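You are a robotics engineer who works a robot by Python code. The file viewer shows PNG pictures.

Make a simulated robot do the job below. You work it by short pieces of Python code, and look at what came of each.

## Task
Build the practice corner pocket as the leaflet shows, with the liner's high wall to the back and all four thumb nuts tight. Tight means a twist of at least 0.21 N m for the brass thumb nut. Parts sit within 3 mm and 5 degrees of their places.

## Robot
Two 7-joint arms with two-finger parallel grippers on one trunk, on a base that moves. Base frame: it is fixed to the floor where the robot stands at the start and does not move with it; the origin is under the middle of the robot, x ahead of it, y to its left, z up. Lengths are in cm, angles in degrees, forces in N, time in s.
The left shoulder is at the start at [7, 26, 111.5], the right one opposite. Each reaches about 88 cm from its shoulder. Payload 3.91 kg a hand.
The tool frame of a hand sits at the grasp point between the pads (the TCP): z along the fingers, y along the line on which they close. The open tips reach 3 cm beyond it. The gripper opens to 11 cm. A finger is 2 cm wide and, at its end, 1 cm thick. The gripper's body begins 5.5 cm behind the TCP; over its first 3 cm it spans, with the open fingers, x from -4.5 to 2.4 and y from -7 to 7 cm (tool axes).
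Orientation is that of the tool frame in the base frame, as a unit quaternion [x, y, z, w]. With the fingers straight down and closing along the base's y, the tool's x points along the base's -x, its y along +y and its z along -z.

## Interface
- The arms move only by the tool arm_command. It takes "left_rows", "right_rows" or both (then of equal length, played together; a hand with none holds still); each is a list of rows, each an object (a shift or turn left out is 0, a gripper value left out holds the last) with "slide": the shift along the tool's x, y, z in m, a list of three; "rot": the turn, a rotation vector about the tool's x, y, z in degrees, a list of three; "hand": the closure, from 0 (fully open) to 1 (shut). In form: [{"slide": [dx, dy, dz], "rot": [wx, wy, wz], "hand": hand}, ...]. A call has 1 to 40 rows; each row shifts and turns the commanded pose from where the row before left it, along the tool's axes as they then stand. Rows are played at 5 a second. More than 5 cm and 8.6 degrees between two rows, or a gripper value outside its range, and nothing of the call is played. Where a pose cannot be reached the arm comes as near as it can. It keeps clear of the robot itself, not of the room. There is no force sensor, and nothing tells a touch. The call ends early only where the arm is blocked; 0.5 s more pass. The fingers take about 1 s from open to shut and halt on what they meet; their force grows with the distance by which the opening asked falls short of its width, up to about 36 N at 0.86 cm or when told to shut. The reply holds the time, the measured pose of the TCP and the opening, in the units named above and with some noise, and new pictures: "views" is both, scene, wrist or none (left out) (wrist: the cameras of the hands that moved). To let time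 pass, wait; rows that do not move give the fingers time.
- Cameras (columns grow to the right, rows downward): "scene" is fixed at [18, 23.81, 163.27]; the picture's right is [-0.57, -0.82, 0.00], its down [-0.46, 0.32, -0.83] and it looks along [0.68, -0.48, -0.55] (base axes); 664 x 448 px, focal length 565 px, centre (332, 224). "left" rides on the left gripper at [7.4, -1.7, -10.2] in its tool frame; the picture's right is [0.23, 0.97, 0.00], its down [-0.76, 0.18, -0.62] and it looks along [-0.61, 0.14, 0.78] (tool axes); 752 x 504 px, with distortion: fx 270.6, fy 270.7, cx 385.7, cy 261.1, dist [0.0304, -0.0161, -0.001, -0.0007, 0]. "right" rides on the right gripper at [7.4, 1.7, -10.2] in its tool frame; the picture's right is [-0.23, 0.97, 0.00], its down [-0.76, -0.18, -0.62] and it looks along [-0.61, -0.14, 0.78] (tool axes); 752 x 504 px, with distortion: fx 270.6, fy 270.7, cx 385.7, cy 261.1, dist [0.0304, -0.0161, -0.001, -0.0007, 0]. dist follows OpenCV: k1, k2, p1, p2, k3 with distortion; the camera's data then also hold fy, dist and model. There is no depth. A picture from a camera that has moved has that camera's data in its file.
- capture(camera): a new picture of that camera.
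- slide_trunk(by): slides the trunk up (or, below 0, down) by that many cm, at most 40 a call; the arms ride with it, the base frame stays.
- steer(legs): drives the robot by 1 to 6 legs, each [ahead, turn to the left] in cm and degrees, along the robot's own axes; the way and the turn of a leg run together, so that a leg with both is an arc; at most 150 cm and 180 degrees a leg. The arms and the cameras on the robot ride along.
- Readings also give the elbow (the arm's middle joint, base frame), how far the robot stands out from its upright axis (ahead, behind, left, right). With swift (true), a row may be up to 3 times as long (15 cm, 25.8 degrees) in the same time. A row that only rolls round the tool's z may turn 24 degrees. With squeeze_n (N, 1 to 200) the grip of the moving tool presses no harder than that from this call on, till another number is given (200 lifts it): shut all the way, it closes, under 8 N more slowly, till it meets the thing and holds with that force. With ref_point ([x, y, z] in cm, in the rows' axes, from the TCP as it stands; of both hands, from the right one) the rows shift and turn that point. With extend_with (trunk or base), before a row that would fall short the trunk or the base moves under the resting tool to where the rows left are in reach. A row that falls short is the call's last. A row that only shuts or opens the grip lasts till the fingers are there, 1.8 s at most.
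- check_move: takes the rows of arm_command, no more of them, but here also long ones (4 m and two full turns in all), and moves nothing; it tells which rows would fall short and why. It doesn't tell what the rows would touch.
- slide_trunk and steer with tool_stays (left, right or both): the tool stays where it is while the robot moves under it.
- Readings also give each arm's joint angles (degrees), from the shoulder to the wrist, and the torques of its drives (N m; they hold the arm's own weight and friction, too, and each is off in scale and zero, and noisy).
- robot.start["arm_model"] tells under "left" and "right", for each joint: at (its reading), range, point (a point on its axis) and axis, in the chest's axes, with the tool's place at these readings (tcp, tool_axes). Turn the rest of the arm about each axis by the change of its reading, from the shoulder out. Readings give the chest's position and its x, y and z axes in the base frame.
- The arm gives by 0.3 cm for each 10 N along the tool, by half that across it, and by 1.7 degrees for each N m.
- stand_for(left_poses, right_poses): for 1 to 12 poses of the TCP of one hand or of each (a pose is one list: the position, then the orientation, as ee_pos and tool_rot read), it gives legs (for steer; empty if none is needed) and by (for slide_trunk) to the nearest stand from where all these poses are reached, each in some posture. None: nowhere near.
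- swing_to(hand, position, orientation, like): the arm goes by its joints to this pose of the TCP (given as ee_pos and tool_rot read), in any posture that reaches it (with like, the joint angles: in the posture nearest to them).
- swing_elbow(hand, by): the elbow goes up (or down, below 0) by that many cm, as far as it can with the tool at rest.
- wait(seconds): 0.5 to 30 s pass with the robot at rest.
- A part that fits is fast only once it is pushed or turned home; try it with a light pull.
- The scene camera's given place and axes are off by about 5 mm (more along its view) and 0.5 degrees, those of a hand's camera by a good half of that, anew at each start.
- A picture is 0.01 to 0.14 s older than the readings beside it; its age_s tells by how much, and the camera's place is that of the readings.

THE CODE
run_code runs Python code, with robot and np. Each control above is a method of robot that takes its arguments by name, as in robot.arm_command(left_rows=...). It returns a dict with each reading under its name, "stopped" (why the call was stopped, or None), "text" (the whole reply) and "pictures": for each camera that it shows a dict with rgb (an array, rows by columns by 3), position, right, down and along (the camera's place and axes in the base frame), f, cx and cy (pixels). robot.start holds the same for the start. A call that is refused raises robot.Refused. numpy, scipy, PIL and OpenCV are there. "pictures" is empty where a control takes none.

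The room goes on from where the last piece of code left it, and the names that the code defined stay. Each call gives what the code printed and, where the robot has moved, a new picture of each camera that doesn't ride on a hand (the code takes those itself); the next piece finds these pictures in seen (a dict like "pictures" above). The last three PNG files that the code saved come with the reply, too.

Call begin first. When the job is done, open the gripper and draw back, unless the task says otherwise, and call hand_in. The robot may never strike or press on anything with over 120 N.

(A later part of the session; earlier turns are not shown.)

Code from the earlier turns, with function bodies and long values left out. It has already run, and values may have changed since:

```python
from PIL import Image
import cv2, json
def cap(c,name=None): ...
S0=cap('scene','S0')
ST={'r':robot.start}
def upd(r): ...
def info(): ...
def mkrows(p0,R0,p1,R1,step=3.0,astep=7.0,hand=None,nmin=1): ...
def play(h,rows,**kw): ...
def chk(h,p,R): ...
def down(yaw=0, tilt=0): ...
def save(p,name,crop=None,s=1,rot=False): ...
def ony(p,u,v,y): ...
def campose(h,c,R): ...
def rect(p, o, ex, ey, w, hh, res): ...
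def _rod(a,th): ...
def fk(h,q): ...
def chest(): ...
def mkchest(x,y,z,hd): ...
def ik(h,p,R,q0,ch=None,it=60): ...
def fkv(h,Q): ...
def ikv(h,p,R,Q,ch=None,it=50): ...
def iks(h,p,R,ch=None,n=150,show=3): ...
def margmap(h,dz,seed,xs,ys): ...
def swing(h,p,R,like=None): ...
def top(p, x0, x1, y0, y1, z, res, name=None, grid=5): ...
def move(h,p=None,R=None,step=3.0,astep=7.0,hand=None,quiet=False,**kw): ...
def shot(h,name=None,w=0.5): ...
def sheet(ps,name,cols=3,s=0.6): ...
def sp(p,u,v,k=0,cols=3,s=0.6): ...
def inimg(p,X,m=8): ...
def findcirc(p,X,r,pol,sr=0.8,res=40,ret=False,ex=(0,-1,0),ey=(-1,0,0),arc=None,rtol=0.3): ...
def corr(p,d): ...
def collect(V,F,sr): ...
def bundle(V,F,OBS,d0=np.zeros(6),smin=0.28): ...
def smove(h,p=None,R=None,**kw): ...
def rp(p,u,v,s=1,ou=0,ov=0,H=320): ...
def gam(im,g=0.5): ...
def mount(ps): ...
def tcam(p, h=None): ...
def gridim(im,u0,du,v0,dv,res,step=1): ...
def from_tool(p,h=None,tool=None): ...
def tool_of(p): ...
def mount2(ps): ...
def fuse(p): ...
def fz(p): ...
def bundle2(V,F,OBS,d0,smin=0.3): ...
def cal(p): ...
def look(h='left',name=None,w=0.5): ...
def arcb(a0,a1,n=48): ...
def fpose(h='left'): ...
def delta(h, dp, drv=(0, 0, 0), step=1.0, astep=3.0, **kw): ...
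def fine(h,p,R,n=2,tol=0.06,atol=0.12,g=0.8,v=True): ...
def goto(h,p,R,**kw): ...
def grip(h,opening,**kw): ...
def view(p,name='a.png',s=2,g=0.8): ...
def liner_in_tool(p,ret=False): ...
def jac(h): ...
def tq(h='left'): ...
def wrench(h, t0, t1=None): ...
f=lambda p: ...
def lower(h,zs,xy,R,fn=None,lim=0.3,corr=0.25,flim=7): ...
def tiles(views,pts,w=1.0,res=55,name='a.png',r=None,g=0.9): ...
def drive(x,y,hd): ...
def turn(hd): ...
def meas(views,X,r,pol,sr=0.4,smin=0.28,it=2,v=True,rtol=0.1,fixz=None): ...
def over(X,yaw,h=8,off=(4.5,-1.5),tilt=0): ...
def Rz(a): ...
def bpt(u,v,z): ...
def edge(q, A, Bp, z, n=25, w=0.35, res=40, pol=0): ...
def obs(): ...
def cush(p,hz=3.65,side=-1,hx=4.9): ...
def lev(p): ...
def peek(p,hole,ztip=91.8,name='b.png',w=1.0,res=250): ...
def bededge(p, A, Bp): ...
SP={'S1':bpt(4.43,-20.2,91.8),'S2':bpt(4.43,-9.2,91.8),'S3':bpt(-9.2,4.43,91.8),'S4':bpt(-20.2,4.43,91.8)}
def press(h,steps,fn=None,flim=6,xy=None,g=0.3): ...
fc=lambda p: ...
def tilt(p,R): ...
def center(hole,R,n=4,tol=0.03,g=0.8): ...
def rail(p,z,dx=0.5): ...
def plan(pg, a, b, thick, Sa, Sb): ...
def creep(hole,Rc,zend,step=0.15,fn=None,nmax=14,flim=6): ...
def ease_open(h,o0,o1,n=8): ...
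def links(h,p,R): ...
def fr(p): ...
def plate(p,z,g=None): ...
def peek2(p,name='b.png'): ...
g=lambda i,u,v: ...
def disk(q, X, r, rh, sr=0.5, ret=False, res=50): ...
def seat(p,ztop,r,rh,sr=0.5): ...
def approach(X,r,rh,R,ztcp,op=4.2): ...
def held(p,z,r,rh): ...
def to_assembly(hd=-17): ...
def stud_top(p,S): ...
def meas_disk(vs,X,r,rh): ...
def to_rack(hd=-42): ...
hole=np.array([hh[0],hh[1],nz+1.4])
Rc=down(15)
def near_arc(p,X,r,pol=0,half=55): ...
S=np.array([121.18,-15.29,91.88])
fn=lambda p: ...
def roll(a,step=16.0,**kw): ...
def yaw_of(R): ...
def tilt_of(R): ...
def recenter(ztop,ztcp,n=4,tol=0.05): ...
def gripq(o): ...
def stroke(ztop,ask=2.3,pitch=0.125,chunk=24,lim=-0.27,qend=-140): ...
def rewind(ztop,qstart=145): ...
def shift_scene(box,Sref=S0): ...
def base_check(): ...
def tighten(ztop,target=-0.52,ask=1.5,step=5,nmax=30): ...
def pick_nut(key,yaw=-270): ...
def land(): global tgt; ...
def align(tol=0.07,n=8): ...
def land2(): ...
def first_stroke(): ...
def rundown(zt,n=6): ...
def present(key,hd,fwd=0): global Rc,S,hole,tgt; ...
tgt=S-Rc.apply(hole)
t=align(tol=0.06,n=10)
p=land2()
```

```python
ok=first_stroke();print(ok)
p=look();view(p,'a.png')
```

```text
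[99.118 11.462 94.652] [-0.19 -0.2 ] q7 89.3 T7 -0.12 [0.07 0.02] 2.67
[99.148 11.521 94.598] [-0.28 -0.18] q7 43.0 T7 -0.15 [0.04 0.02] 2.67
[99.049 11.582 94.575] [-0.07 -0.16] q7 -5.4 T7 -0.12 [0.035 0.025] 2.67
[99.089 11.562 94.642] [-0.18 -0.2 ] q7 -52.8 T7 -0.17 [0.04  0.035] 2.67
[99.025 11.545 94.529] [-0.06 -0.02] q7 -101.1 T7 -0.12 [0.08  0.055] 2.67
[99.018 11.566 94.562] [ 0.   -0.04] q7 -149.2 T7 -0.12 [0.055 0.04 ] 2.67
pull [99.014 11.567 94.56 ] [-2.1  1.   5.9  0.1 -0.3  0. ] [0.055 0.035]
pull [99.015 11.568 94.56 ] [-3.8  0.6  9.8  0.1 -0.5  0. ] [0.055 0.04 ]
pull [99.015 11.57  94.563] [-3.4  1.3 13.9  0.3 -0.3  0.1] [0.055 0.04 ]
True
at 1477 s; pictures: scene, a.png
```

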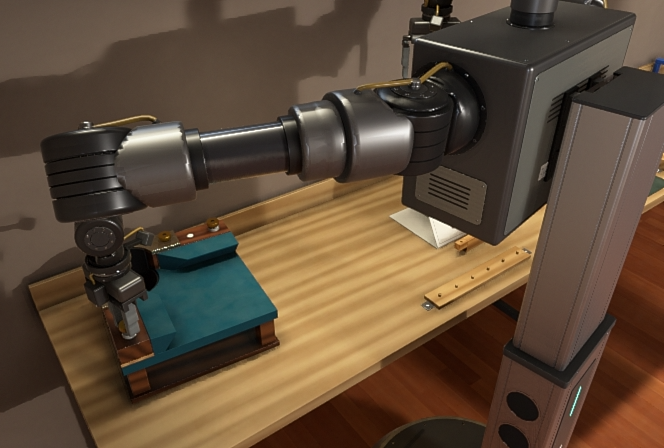

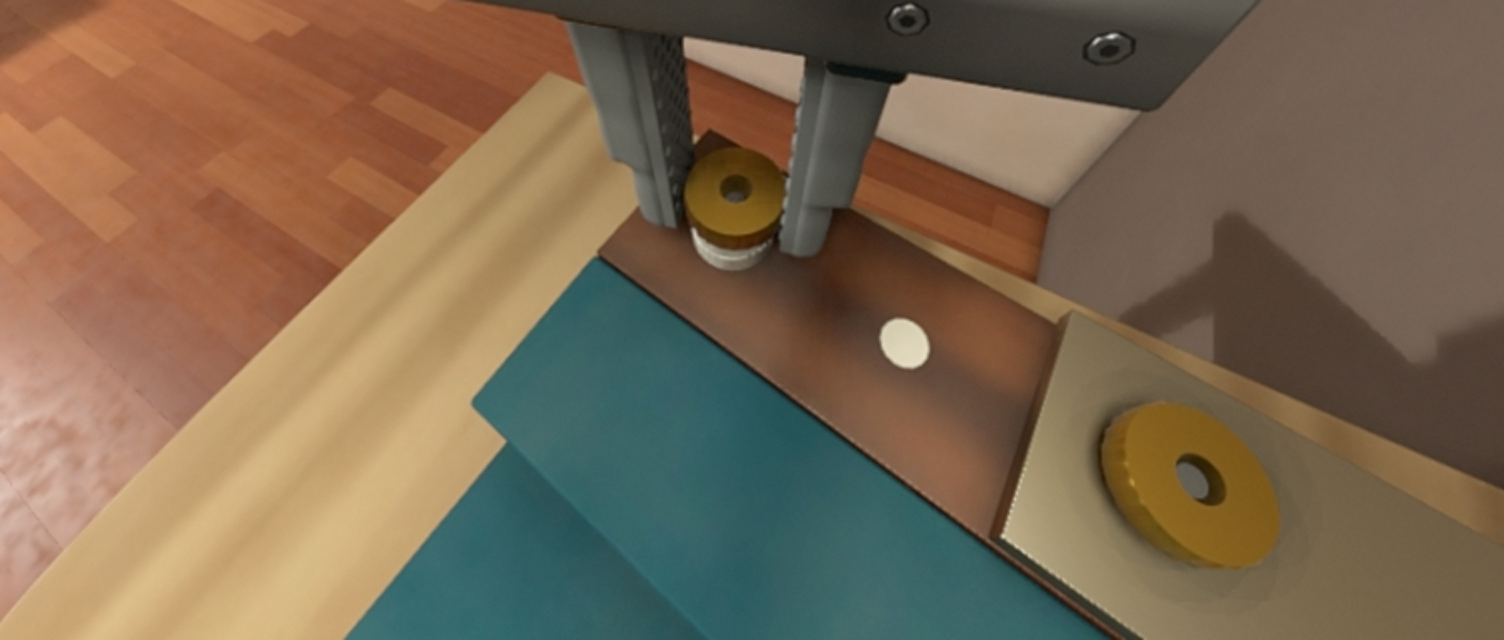

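```python
hit,zt=rundown(92.75);print(hit,zt,ST['r']['left_joint angles'])
p=look();view(p,'a.png')
```

```text
nut top [99.028 11.556 92.766] [0.06 0.03 0.06 0.01] [74.9, 68.4, -92.8, 90.7, -73.0, -5.7, 140.6]
d [ 0.01 -0.01] open 2.57 2.57 turned 288 T7 [-0.12 -0.15 -0.12 -0.11 -0.04 -0.13 -0.09 -0.1  -0.13 -0.15 -0.14 -0.11] z 94.53 [99.09 11.36 94.6 ]
  nut top [99.039 11.535 92.64 ] [0.06 0.09 0.06 0.03] [71.6, 67.8, -88.7, 89.3, -74.3, -6.8, 140.0]
d [-0.02 -0.02] open 2.72 2.72 turned 288 T7 [-0.16 -0.15 -0.08 -0.11 -0.13 -0.1  -0.16 -0.13 -0.14 -0.13 -0.11 -0.16] z 94.45 [98.97 11.54 94.3 ]
  nut top [99.031 11.549 92.592] [0.07 0.06 0.02 0.04] [67.0, 67.5, -83.8, 89.0, -74.6, -8.6, 141.1]
d [ 0.16 -0.05] open 2.63 2.54 turned 288 T7 [ 0.   -0.17 -0.14 -0.13 -0.14 -0.08 -0.11 -0.14 -0.13 -0.08 -0.16 -0.13] z 94.21 [99.05 11.59 94.37]
  nut top [99.023 11.531 92.427] [0.1  0.03 0.06 0.03] [65.0, 67.1, -81.5, 87.8, -74.9, -8.9, 140.4]
d [-0.02  0.04] open 2.72 2.57 turned 288 T7 [-0.05 -0.15 -0.11 -0.11 -0.05 -0.08 -0.07 -0.11 -0.16 -0.05 -0.22 -0.28] z 94.23 [98.92 11.73 94.34]
True 92.42660146579614 [85.1, 67.0, -111.0, 90.8, -64.3, -2.3, -142.9]
at 1555 s; pictures: scene, a.png
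```

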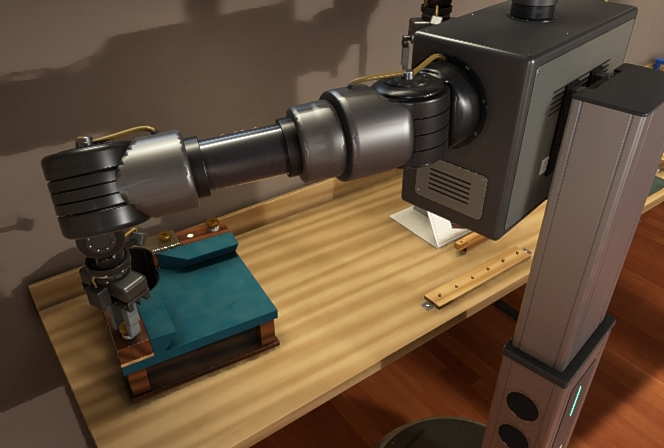

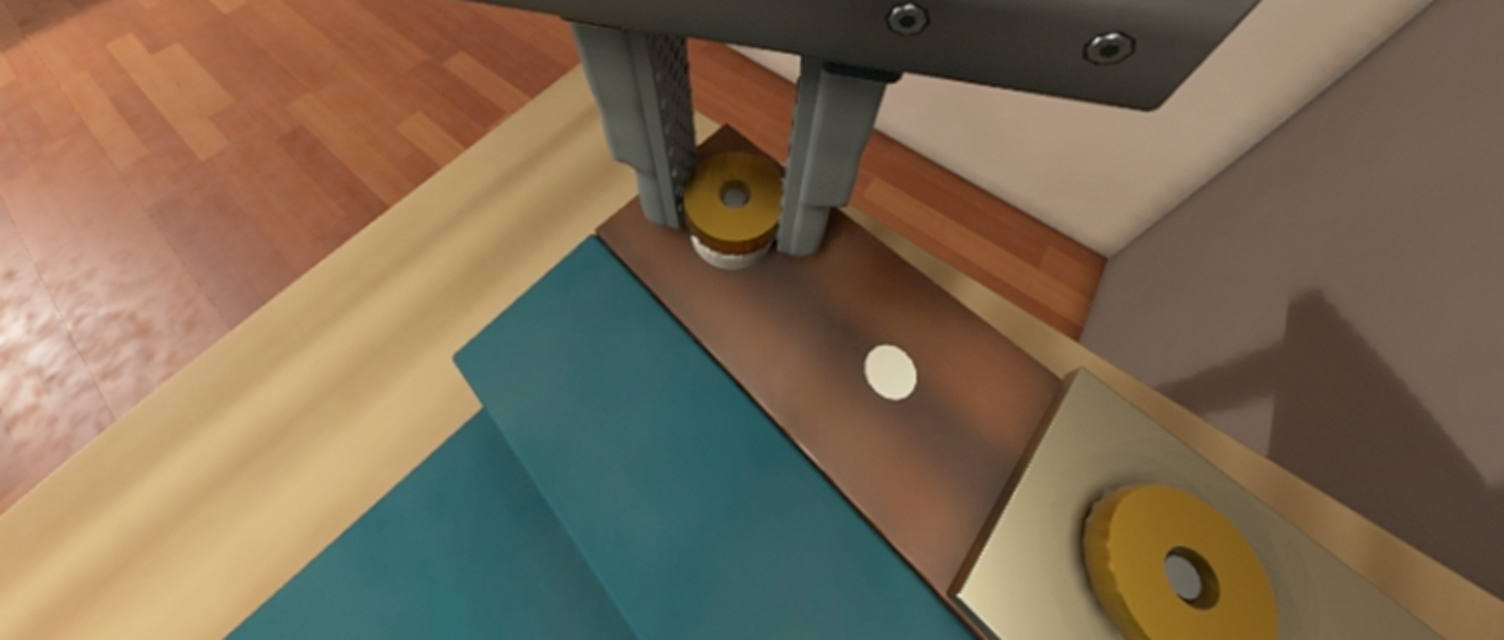

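```python
zt=rewind(92.39,qstart=80);print(zt)
p0,p1=tighten(92.38,target=-0.52,nmax=28)
view(p1,'a.png')
```

```text
nut top [98.989 11.567 92.327] [0.04 0.05 0.06 0.03] [67.5, 67.4, -85.0, 88.1, -73.7, -7.6, 75.2]
92.3269592186031
d [-0.02  0.02] open 2.53 2.51 turned 85 T7 [-0.16 -0.24 -0.28 -0.33 -0.35 -0.3  -0.39 -0.36 -0.42 -0.38 -0.43 -0.44 -0.48 -0.51 -0.42 -0.49 -0.49 -0.53] hold [np.float64(-0.29), np.float64(-0.36), np.float64(-0.22)] q7 -7.8
at 1576 s; pictures: scene, a.png
```

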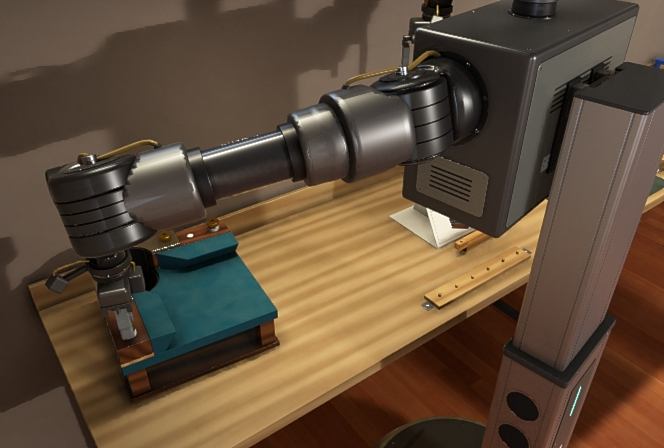

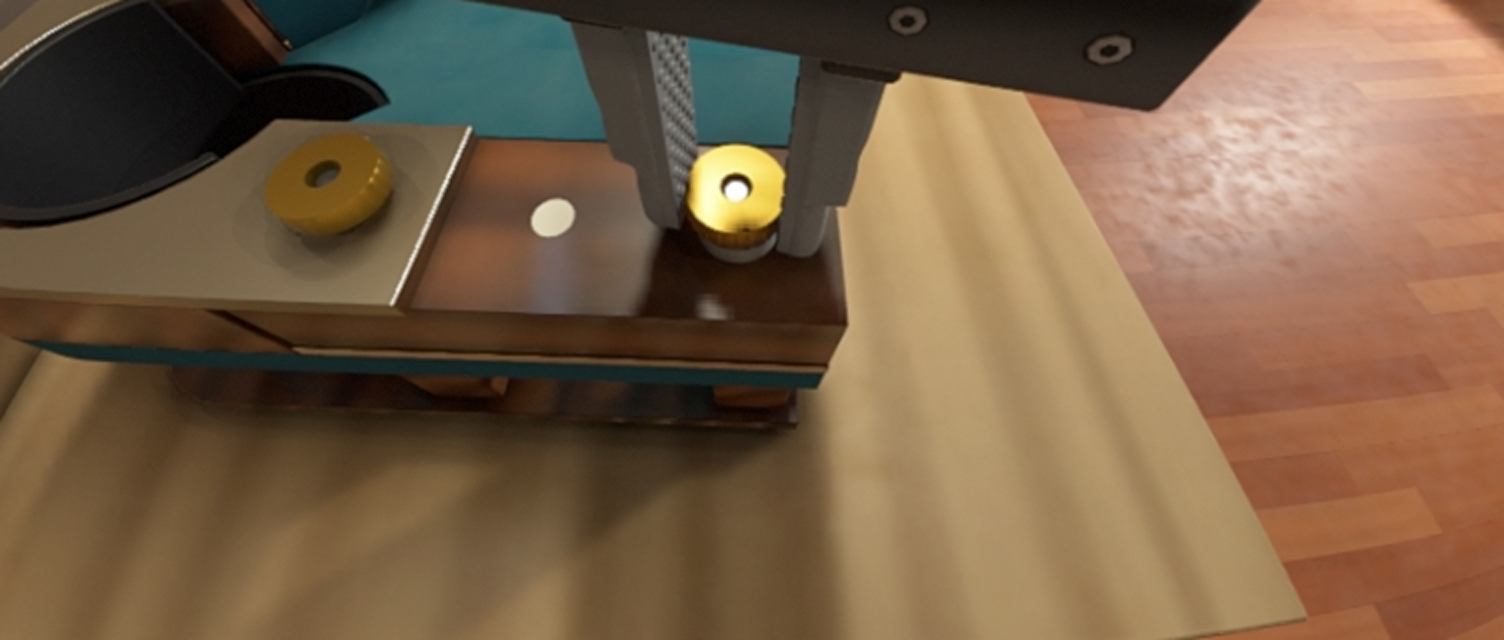

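```python
gripq(4.2);delta('left',[0,0,8],step=1.5)
smove('left',[104,4,110],down(-45));grip('left',11)
p=look();view(p,'a.png');info()
```

```text
opening 10.95
left [104.14   3.92 110.08] [0.382, 0.924, -0.001, -0.001] open 10.95 q [115.2, 57.7, -122.3, 104.0, -76.6, 10.3, 77.0] elb [82.07, 11.35, 141.46]
right [112.48 -70.76 120.1 ] [0.265, 0.964, 0.002, 0.001] open 11.01 q [132.2, 44.8, -119.6, 131.0, -72.2, 22.7, -145.3] elb [105.18, -93.3, 151.58]
t 1583.4 base [66.42, -49.74, 11.5] chest [66.18, -49.74, 133.3] out [54.5, 28.4, 64.6, 58.5] stopped None
at 1583 s; pictures: scene, a.png
```

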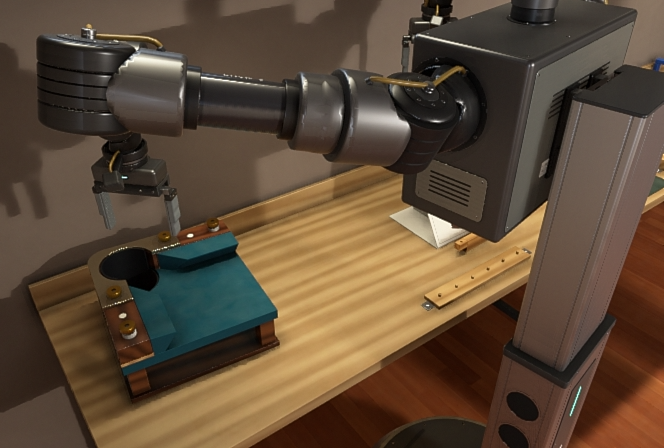

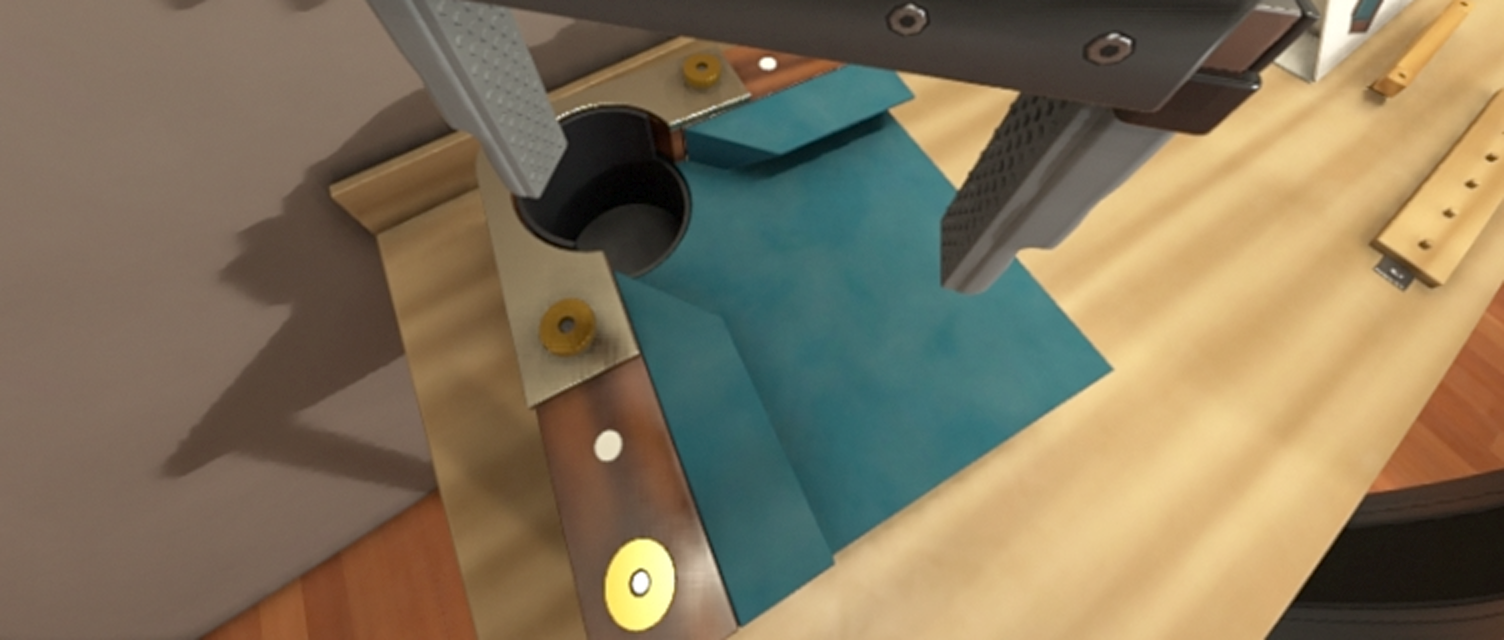

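```python
def recheck(key,yaw,n=3):
    global S
    S=SP[key].copy();gripq(4.4)
    smove('left',S+[0,0,10],down(yaw));smove('left',S+[0,0,6],down(yaw))
    p=look();d,M,im0=seat(p,92.37,1.36,.4);print('above',d,p['q']);assert np.abs(d).max()<0.4
    delta('left',M@[*d,0]+[0,0,94.7-p['tool'][0][2]],step=1)
    free=[]
    for i in range(4): roll(5,5);free.append(tq()[6])
    p,d=recenter(92.37,94.2,n=6,tol=0.04);print('centred',d,p['tool'][0]);assert np.abs(d).max()<0.13
    gripq(3.1);o=gripq(1.5);log=[]
    for i in range(n):
        roll(5,5);log.append(tq()[6])
    print(key,'free',np.round(free,2),'open',o,'T7',np.round(log,2))
    return np.array(log)
l=recheck('S3',-20)
```

```text
above [ 0.165 -0.31 ] [95.6, 49.6, -121.9, 72.7, -64.2, 11.5, 82.9]
centred [ 0.005 -0.03 ] [110.119  10.574  94.25 ]
S3 free [-0.11 -0.09 -0.11 -0.14] open 2.67 T7 [-0.33 -0.21 -0.02]
at 1599 s; pictures: scene
```

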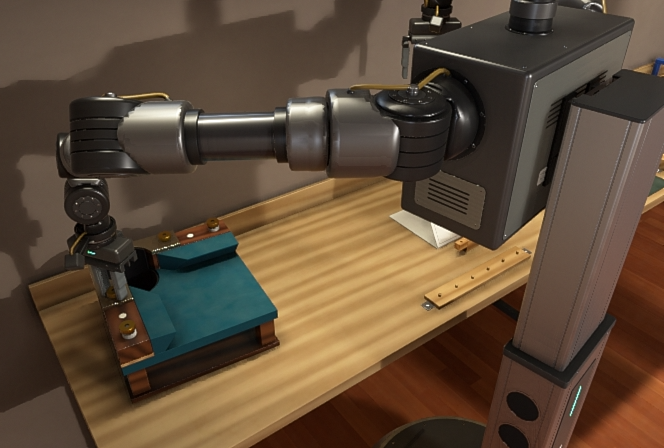

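```python
p=look();view(p,'a.png');info();print(tq(),held(p,p['tool'][0][2]-92.37,1.36,.4))
Image.fromarray(gam(cv2.resize(p['rgb'][170:270,330:440][::-1,::-1],None,fx=8,fy=8,interpolation=cv2.INTER_CUBIC),.7)).save('b.png')
```

```text
left [109.89  10.6   94.18] [0.462, 0.887, -0.001, 0.002] open 2.55 q [93.1, 48.7, -124.4, 72.1, -59.6, 11.4, 49.2] elb [88.62, 8.84, 131.6]
right [112.42 -70.69 120.2 ] [0.265, 0.964, 0.002, 0.001] open 11.01 q [134.1, 44.7, -119.1, 130.3, -73.0, 25.1, -145.9] elb [104.78, -93.53, 150.77]
t 1599.6 base [66.42, -49.74, 11.5] chest [66.18, -49.58, 131.99] out [61.2, 28.4, 60.6, 58.4] stopped None
[19.85 -0.51  5.59 -0.43 -0.23  0.39  0.04] [-0.055  0.055  1.799]
at 1600 s; pictures: scene, a.png, b.png
```

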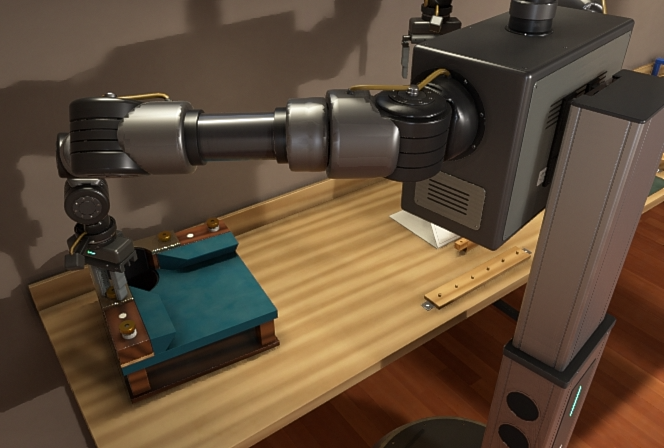

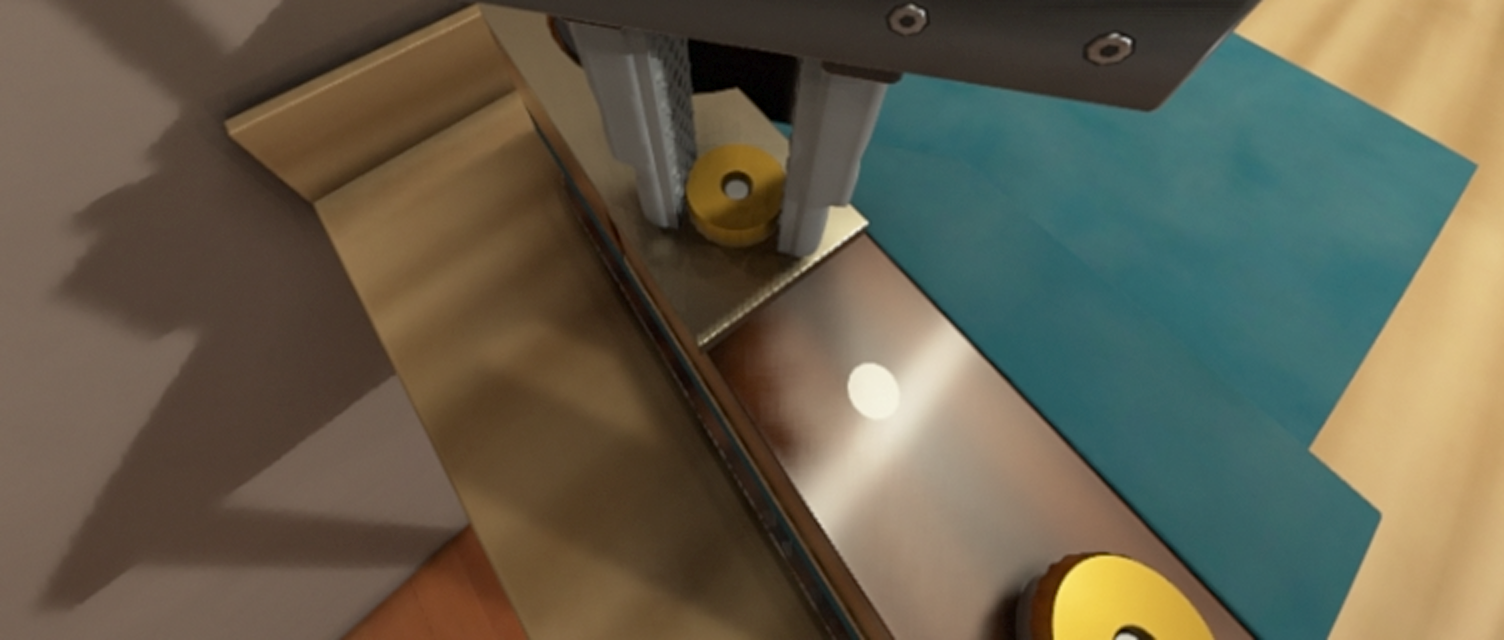

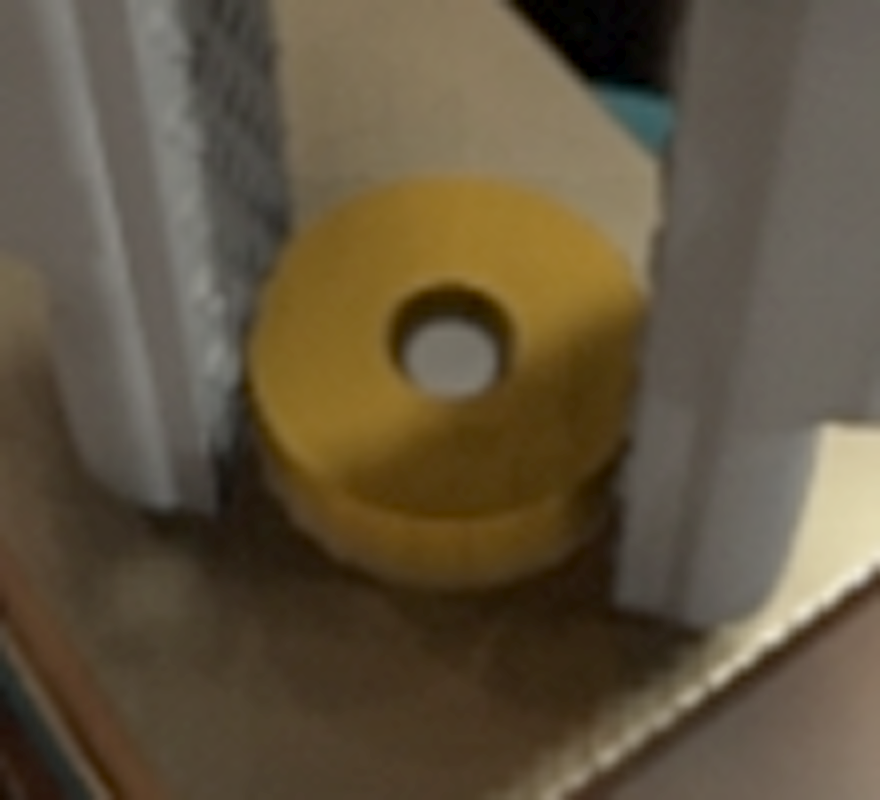

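```python
log=[]
for i in range(6):
    roll(4,4);log.append((tq()[6],ST['r']['left_opening'],ST['r']['left_joint angles'][6]))
    if log[-1][0]<-0.5: break
print(np.array(log))
```

```text
[[-0.3   2.52 45.8 ]
 [-0.56  2.51 42.5 ]]
at 1601 s; pictures: scene
```

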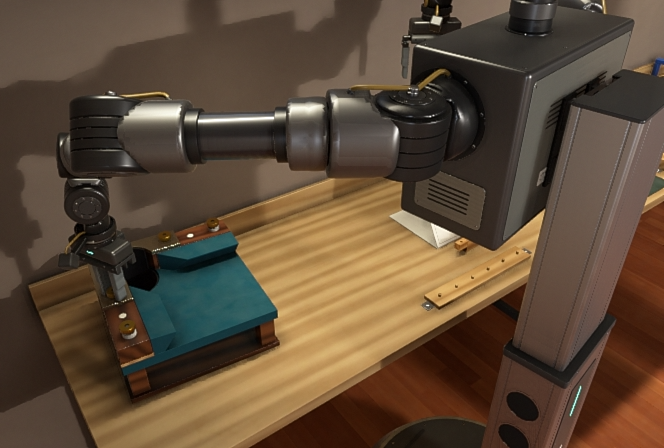

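```python
def recheck2(key,yaw):
    l=recheck(key,yaw,n=1);log=[(l[0],ST['r']['left_opening'],ST['r']['left_joint angles'][6])]
    for i in range(14):
        if log[-1][0]<-0.47: break
        roll(4,4);log.append((tq()[6],ST['r']['left_opening'],ST['r']['left_joint angles'][6]))
    print(np.array(log))
    p=look();view(p,'a.png')
    gripq(4.2);delta('left',[0,0,8],step=1.5);info()
gripq(4.2);delta('left',[0,0,8],step=1.5)
recheck2('S2',10)
```

```text
above [0.02 0.01] [91.2, 25.5, -115.2, 58.2, -69.2, 13.2, 123.1]
centred [-0.01  0.03] [122.18   -4.344  94.248]
S2 free [-0.11 -0.11 -0.08 -0.15] open 2.57 T7 [-0.32]
[[-0.32  2.49 99.7 ]
 [-0.64  2.49 96.5 ]]
left [122.27  -4.44 102.11] [0.163, 0.987, -0.001, -0.001] open 4.2 q [98.5, 25.5, -122.8, 63.3, -66.9, 19.7, 99.1] elb [99.42, -2.04, 135.77]
right [112.48 -70.63 120.22] [0.265, 0.964, 0.004, 0.003] open 11.01 q [133.4, 44.8, -119.2, 130.6, -72.8, 24.3, -145.7] elb [104.81, -93.71, 151.07]
t 1622.8 base [66.42, -49.74, 11.5] chest [66.19, -49.7, 132.44] out [69.5, 28.4, 48.2, 58.5] stopped None
at 1623 s; pictures: scene, a.png
```

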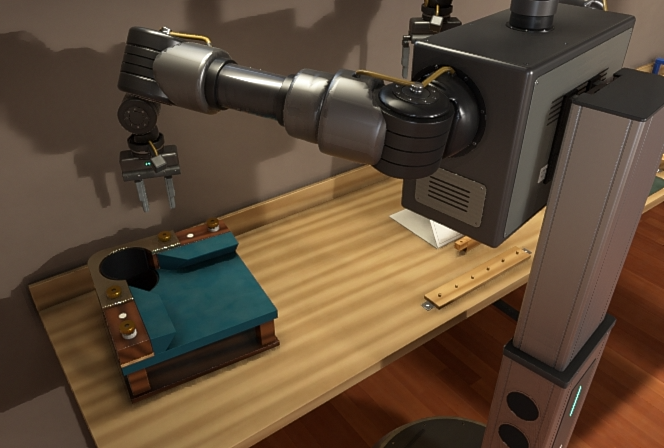

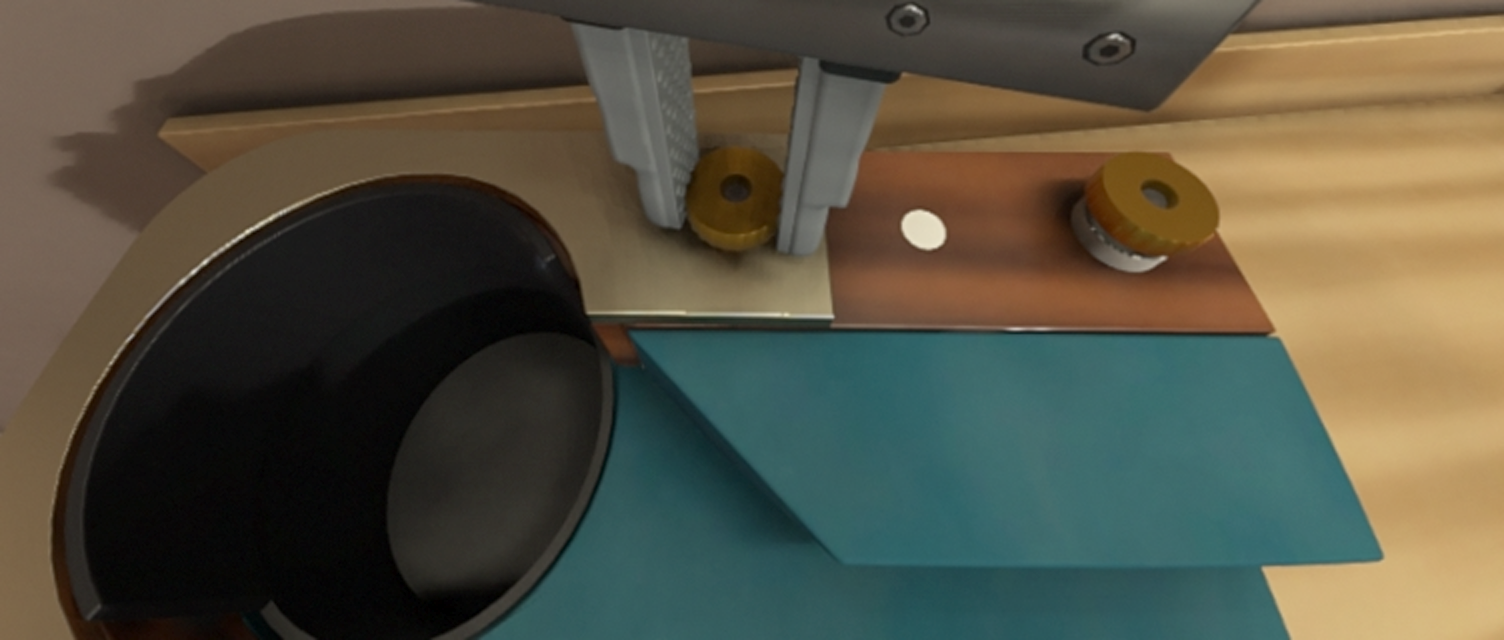

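```python
recheck2('S1',10)
```

```text
above [-0.2   0.03] [92.3, 21.1, -113.5, 73.8, -68.4, 8.1, 142.4]
centred [0.005 0.035] [121.205 -15.351  94.31 ]
S1 free [-0.1  -0.12 -0.12 -0.12] open 2.58 T7 [-0.07]
[[ -0.07   2.53 117.6 ]
 [ -0.45   2.5  114.8 ]
 [ -0.57   2.5  111.3 ]]
left [121.09 -15.39 102.19] [0.198, 0.98, -0.002, 0.001] open 4.2 q [100.5, 20.2, -120.5, 77.4, -65.5, 15.4, 113.3] elb [100.89, -5.5, 137.05]
right [112.47 -70.64 120.22] [0.266, 0.964, 0.003, 0.002] open 11.01 q [134.0, 44.7, -118.9, 130.3, -73.2, 25.1, -145.9] elb [104.56, -93.64, 150.67]
t 1640.6 base [66.42, -49.74, 11.5] chest [66.25, -49.75, 131.84] out [66.0, 28.4, 44.9, 58.5] stopped None
at 1641 s; pictures: scene, a.png
```

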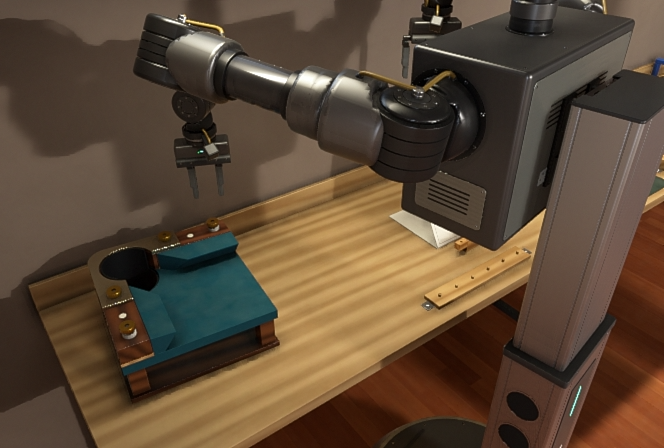

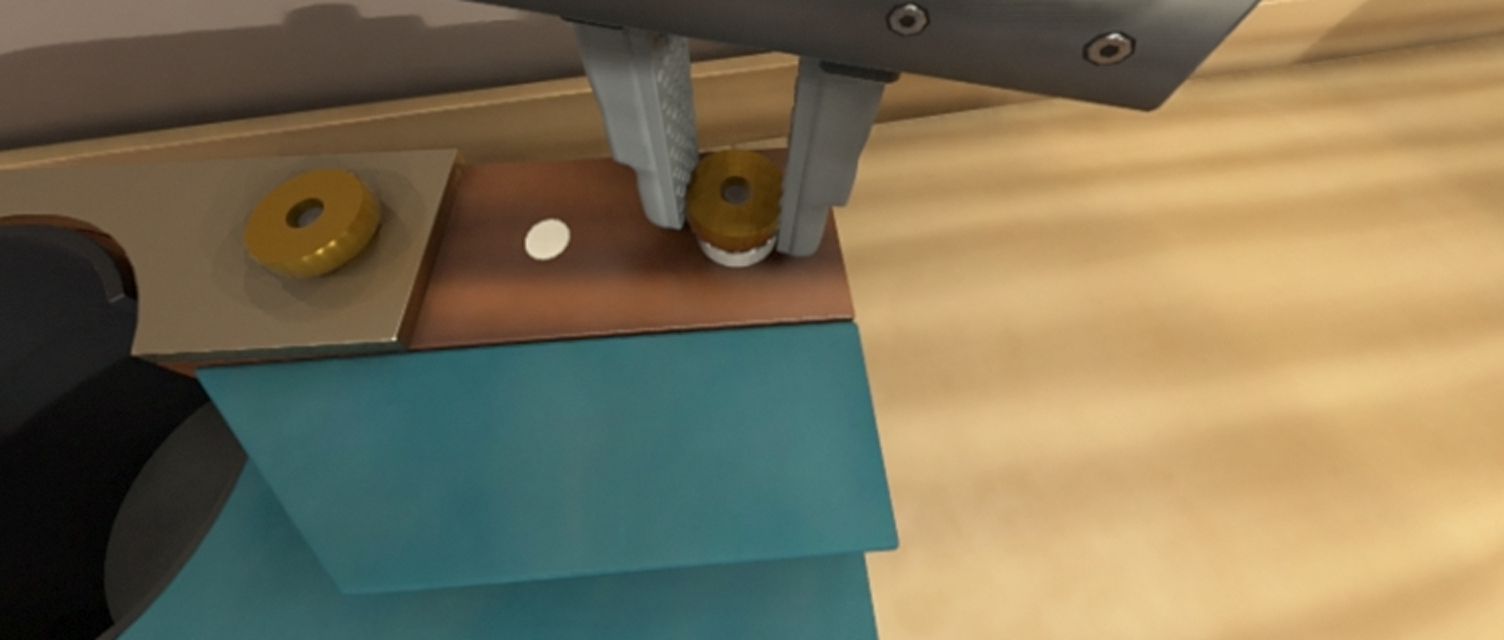

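```python
smove('left',[112,-4,112],down(10));grip('left',11)
smove('left',[110,-2,112],down(40));p=look();view(p,'a.png')
im=top(p,92,130,-22,18,90.9,24,None);Image.fromarray(gam(im,.7)).save('b.png')
smove('left',[117,4,104],down(40));p2=look()
im=top(p2,109,128,-5,15,90.0,44,None);Image.fromarray(gam(im,.5)).save('c.png')
base_check()
```

```text
opening 10.96
base FL (array([0.122, 0.922], dtype=float32), 0.981)
base FR (array([-0.094,  0.124], dtype=float32), 0.988)
bench corner (array([0.201, 0.279], dtype=float32), 0.899)
rack end (array([0.509, 0.411], dtype=float32), 0.848)
at 1648 s; pictures: scene, a.png, b.png, c.png
```

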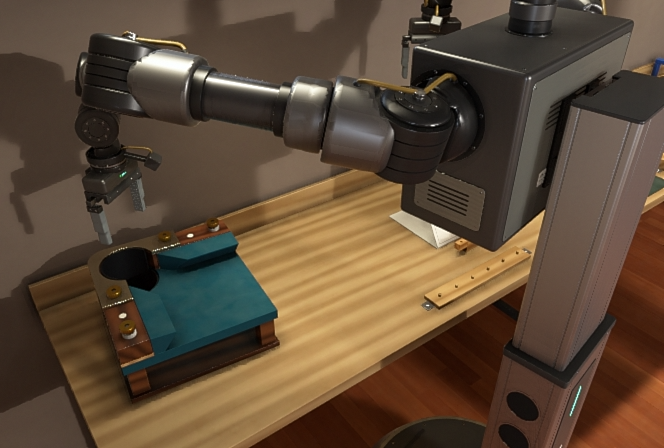

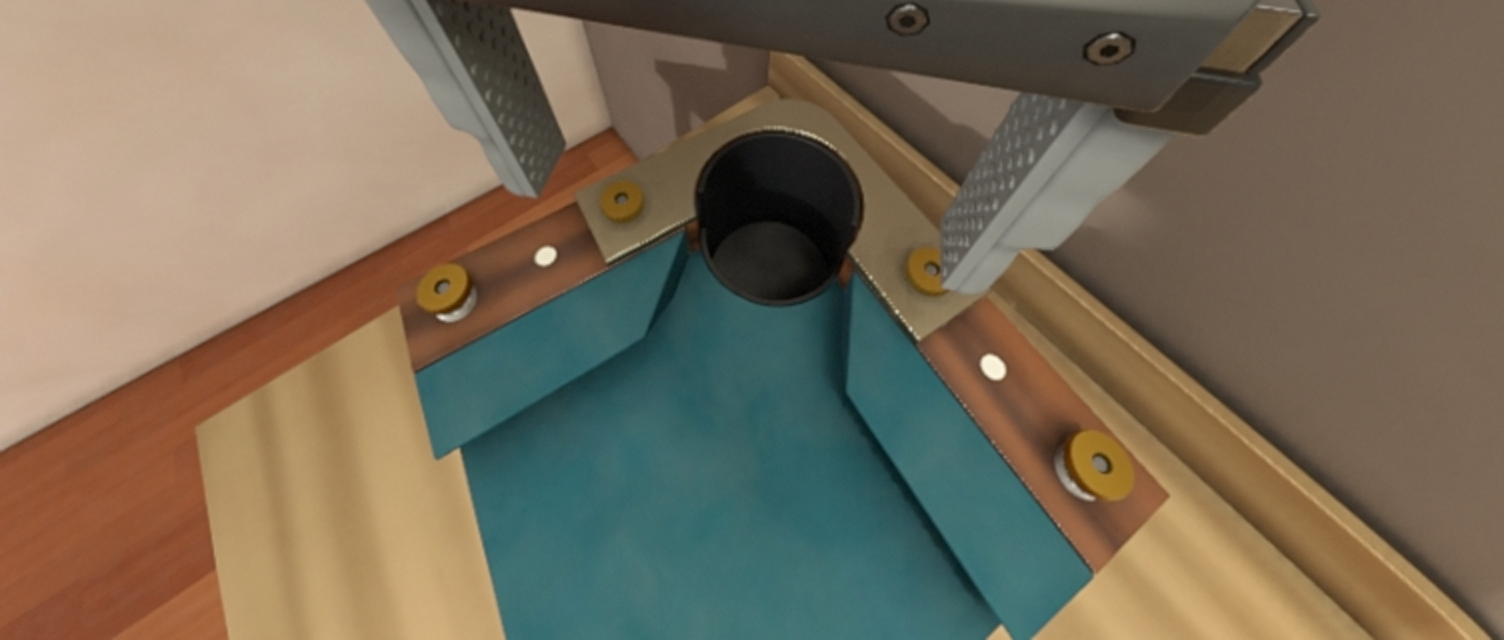

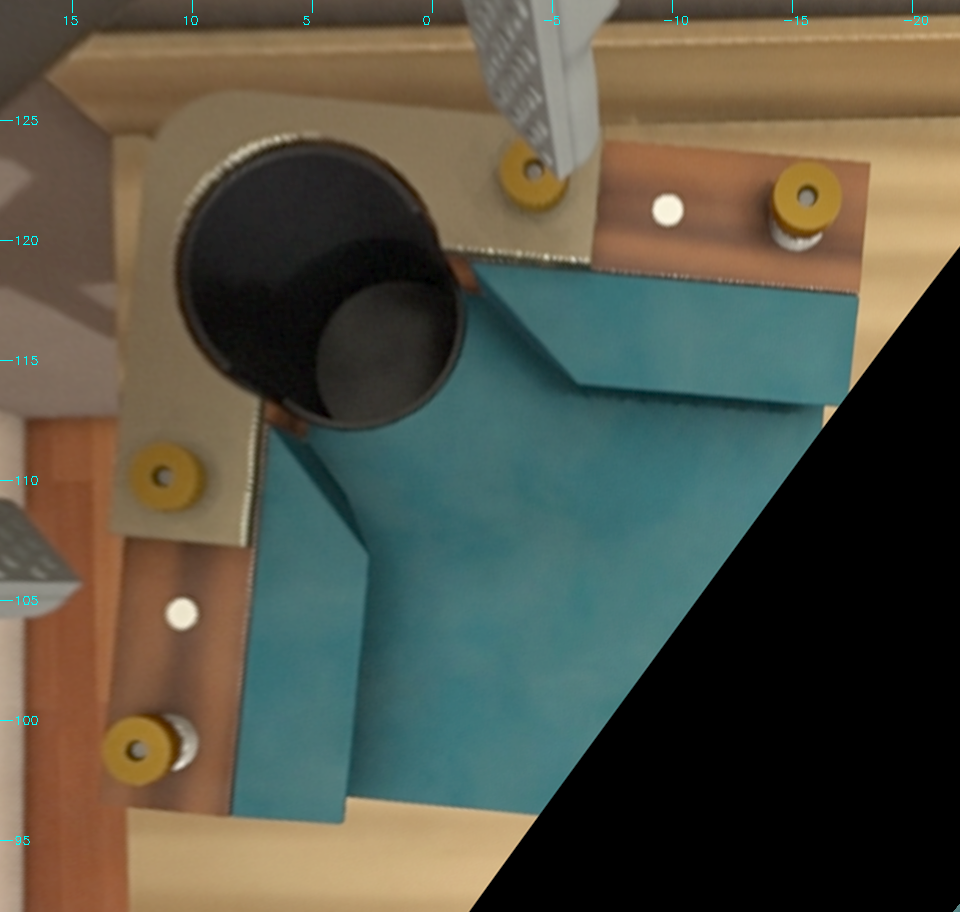

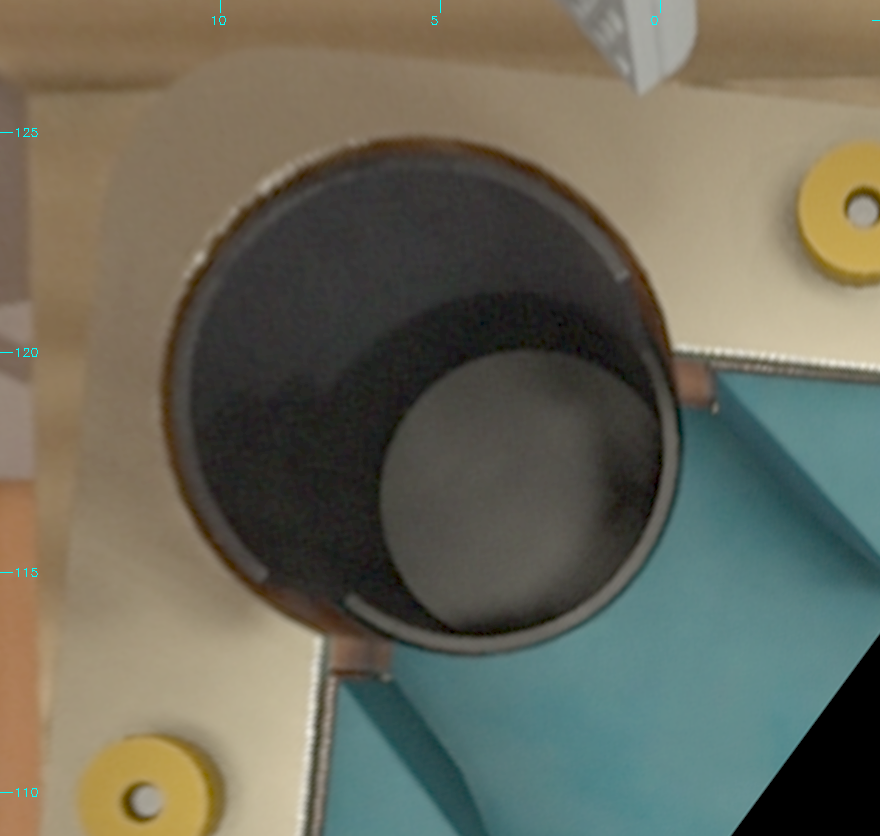

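```python
smove('left',[108,-2,114],down(0));smove('left',[100,-8,116],down(-30))
upd(robot.steer(legs=[[-28,0]]));info()
Sn=cap('scene')
Image.fromarray(np.vstack([S0['rgb'],Sn['rgb']])).resize((996,1344),Image.BICUBIC).save('a.png')
p=look();view(p,'b.png')
p=look('right');Image.fromarray(gam(p['rgb'][::-1,::-1],.8)).save('c.png')
```

```text
left [ 73.07 -13.25 116.11] [0.257, 0.966, 0.0, -0.001] open 10.96 q [130.4, 49.8, -124.0, 127.8, -73.6, 18.9, 121.3] elb [55.95, 2.57, 147.38]
right [ 85.63 -76.06 120.31] [0.263, 0.965, 0.003, 0.002] open 11.01 q [134.1, 44.7, -118.8, 130.3, -73.2, 25.2, -145.9] elb [78.05, -98.88, 150.71]
t 1654.0 base [39.31, -55.03, 12.0] chest [39.4, -55.48, 131.73] out [47.3, 28.4, 61.0, 58.5] stopped None
Traceback (most recent call last):
  File "code35", line 3, in cal
    q=fz(p);return corr(q,DL[q['hand']])
  File "code34", line 14, in fz
    p=p.get('raw',p);tl=fuse(p);q=from_tool(p,tool=tl);q['tool']=tl;q['raw']=p;return q
                        ~~~~^^^
  File "code34", line 11, in fuse
    p=p.get('raw',p);t1,R1=p['tool'];t2,R2=tool_of(p)
                                           ~~~~~~~^^^
  File "code32", line 5, in tool_of
    p=p.get('raw',p);h=p['hand'];R=Rot.from_matrix(np.c_[p['right'],p['down'],p['along']])*MT[h][1].inv()
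                                                                                           ~~^^^
KeyError: 'right'
at 1655 s; pictures: scene, a.png, b.png
```

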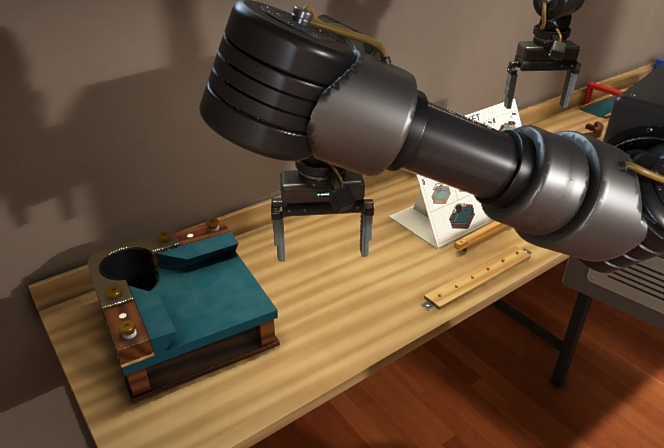

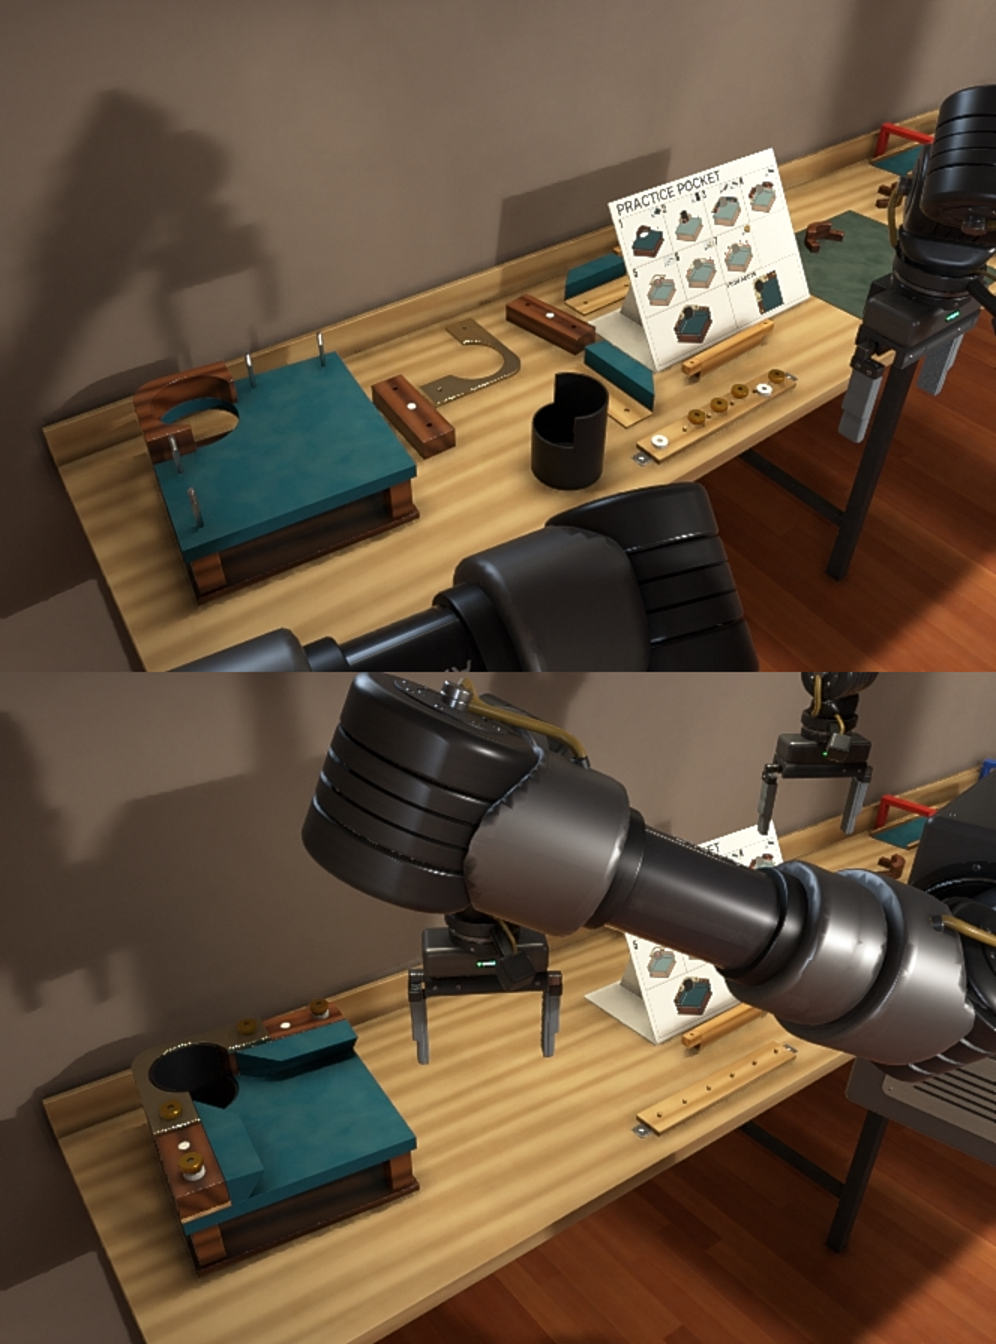

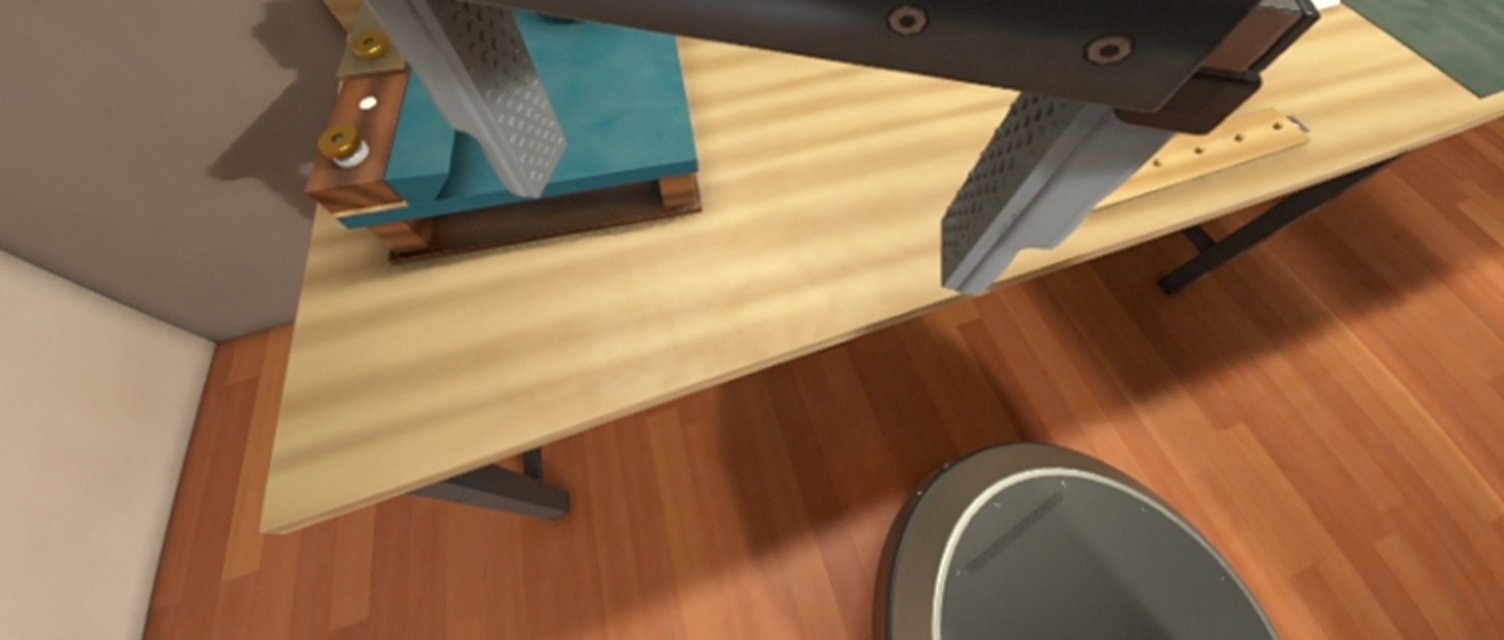

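```python
r=robot.capture(camera='right');im=r['pictures']['right']['rgb']
Image.fromarray(gam(cv2.resize(im[:340][::-1,::-1],None,fx=2,fy=2,interpolation=cv2.INTER_CUBIC),.8)).save('a.png')
Sn=cap('scene')
Image.fromarray(gam(cv2.resize(Sn['rgb'][200:410,70:300],None,fx=5,fy=5,interpolation=cv2.INTER_CUBIC),.75)).save('b.png')
info()
```

```text
left [ 73.23 -13.19 116.07] [0.257, 0.966, 0.0, -0.002] open 10.96 q [130.4, 49.8, -124.0, 127.8, -73.6, 18.9, 121.3] elb [55.95, 2.57, 147.38]
right [ 85.83 -76.02 120.18] [0.263, 0.965, 0.003, 0.002] open 11.01 q [134.1, 44.7, -118.8, 130.3, -73.2, 25.2, -145.9] elb [78.05, -98.88, 150.71]
t 1655.0 base [39.33, -55.03, 11.9] chest [39.49, -55.38, 131.75] out [47.4, 28.4, 61.0, 58.5] stopped None
at 1655 s; pictures: a.png, b.png
```

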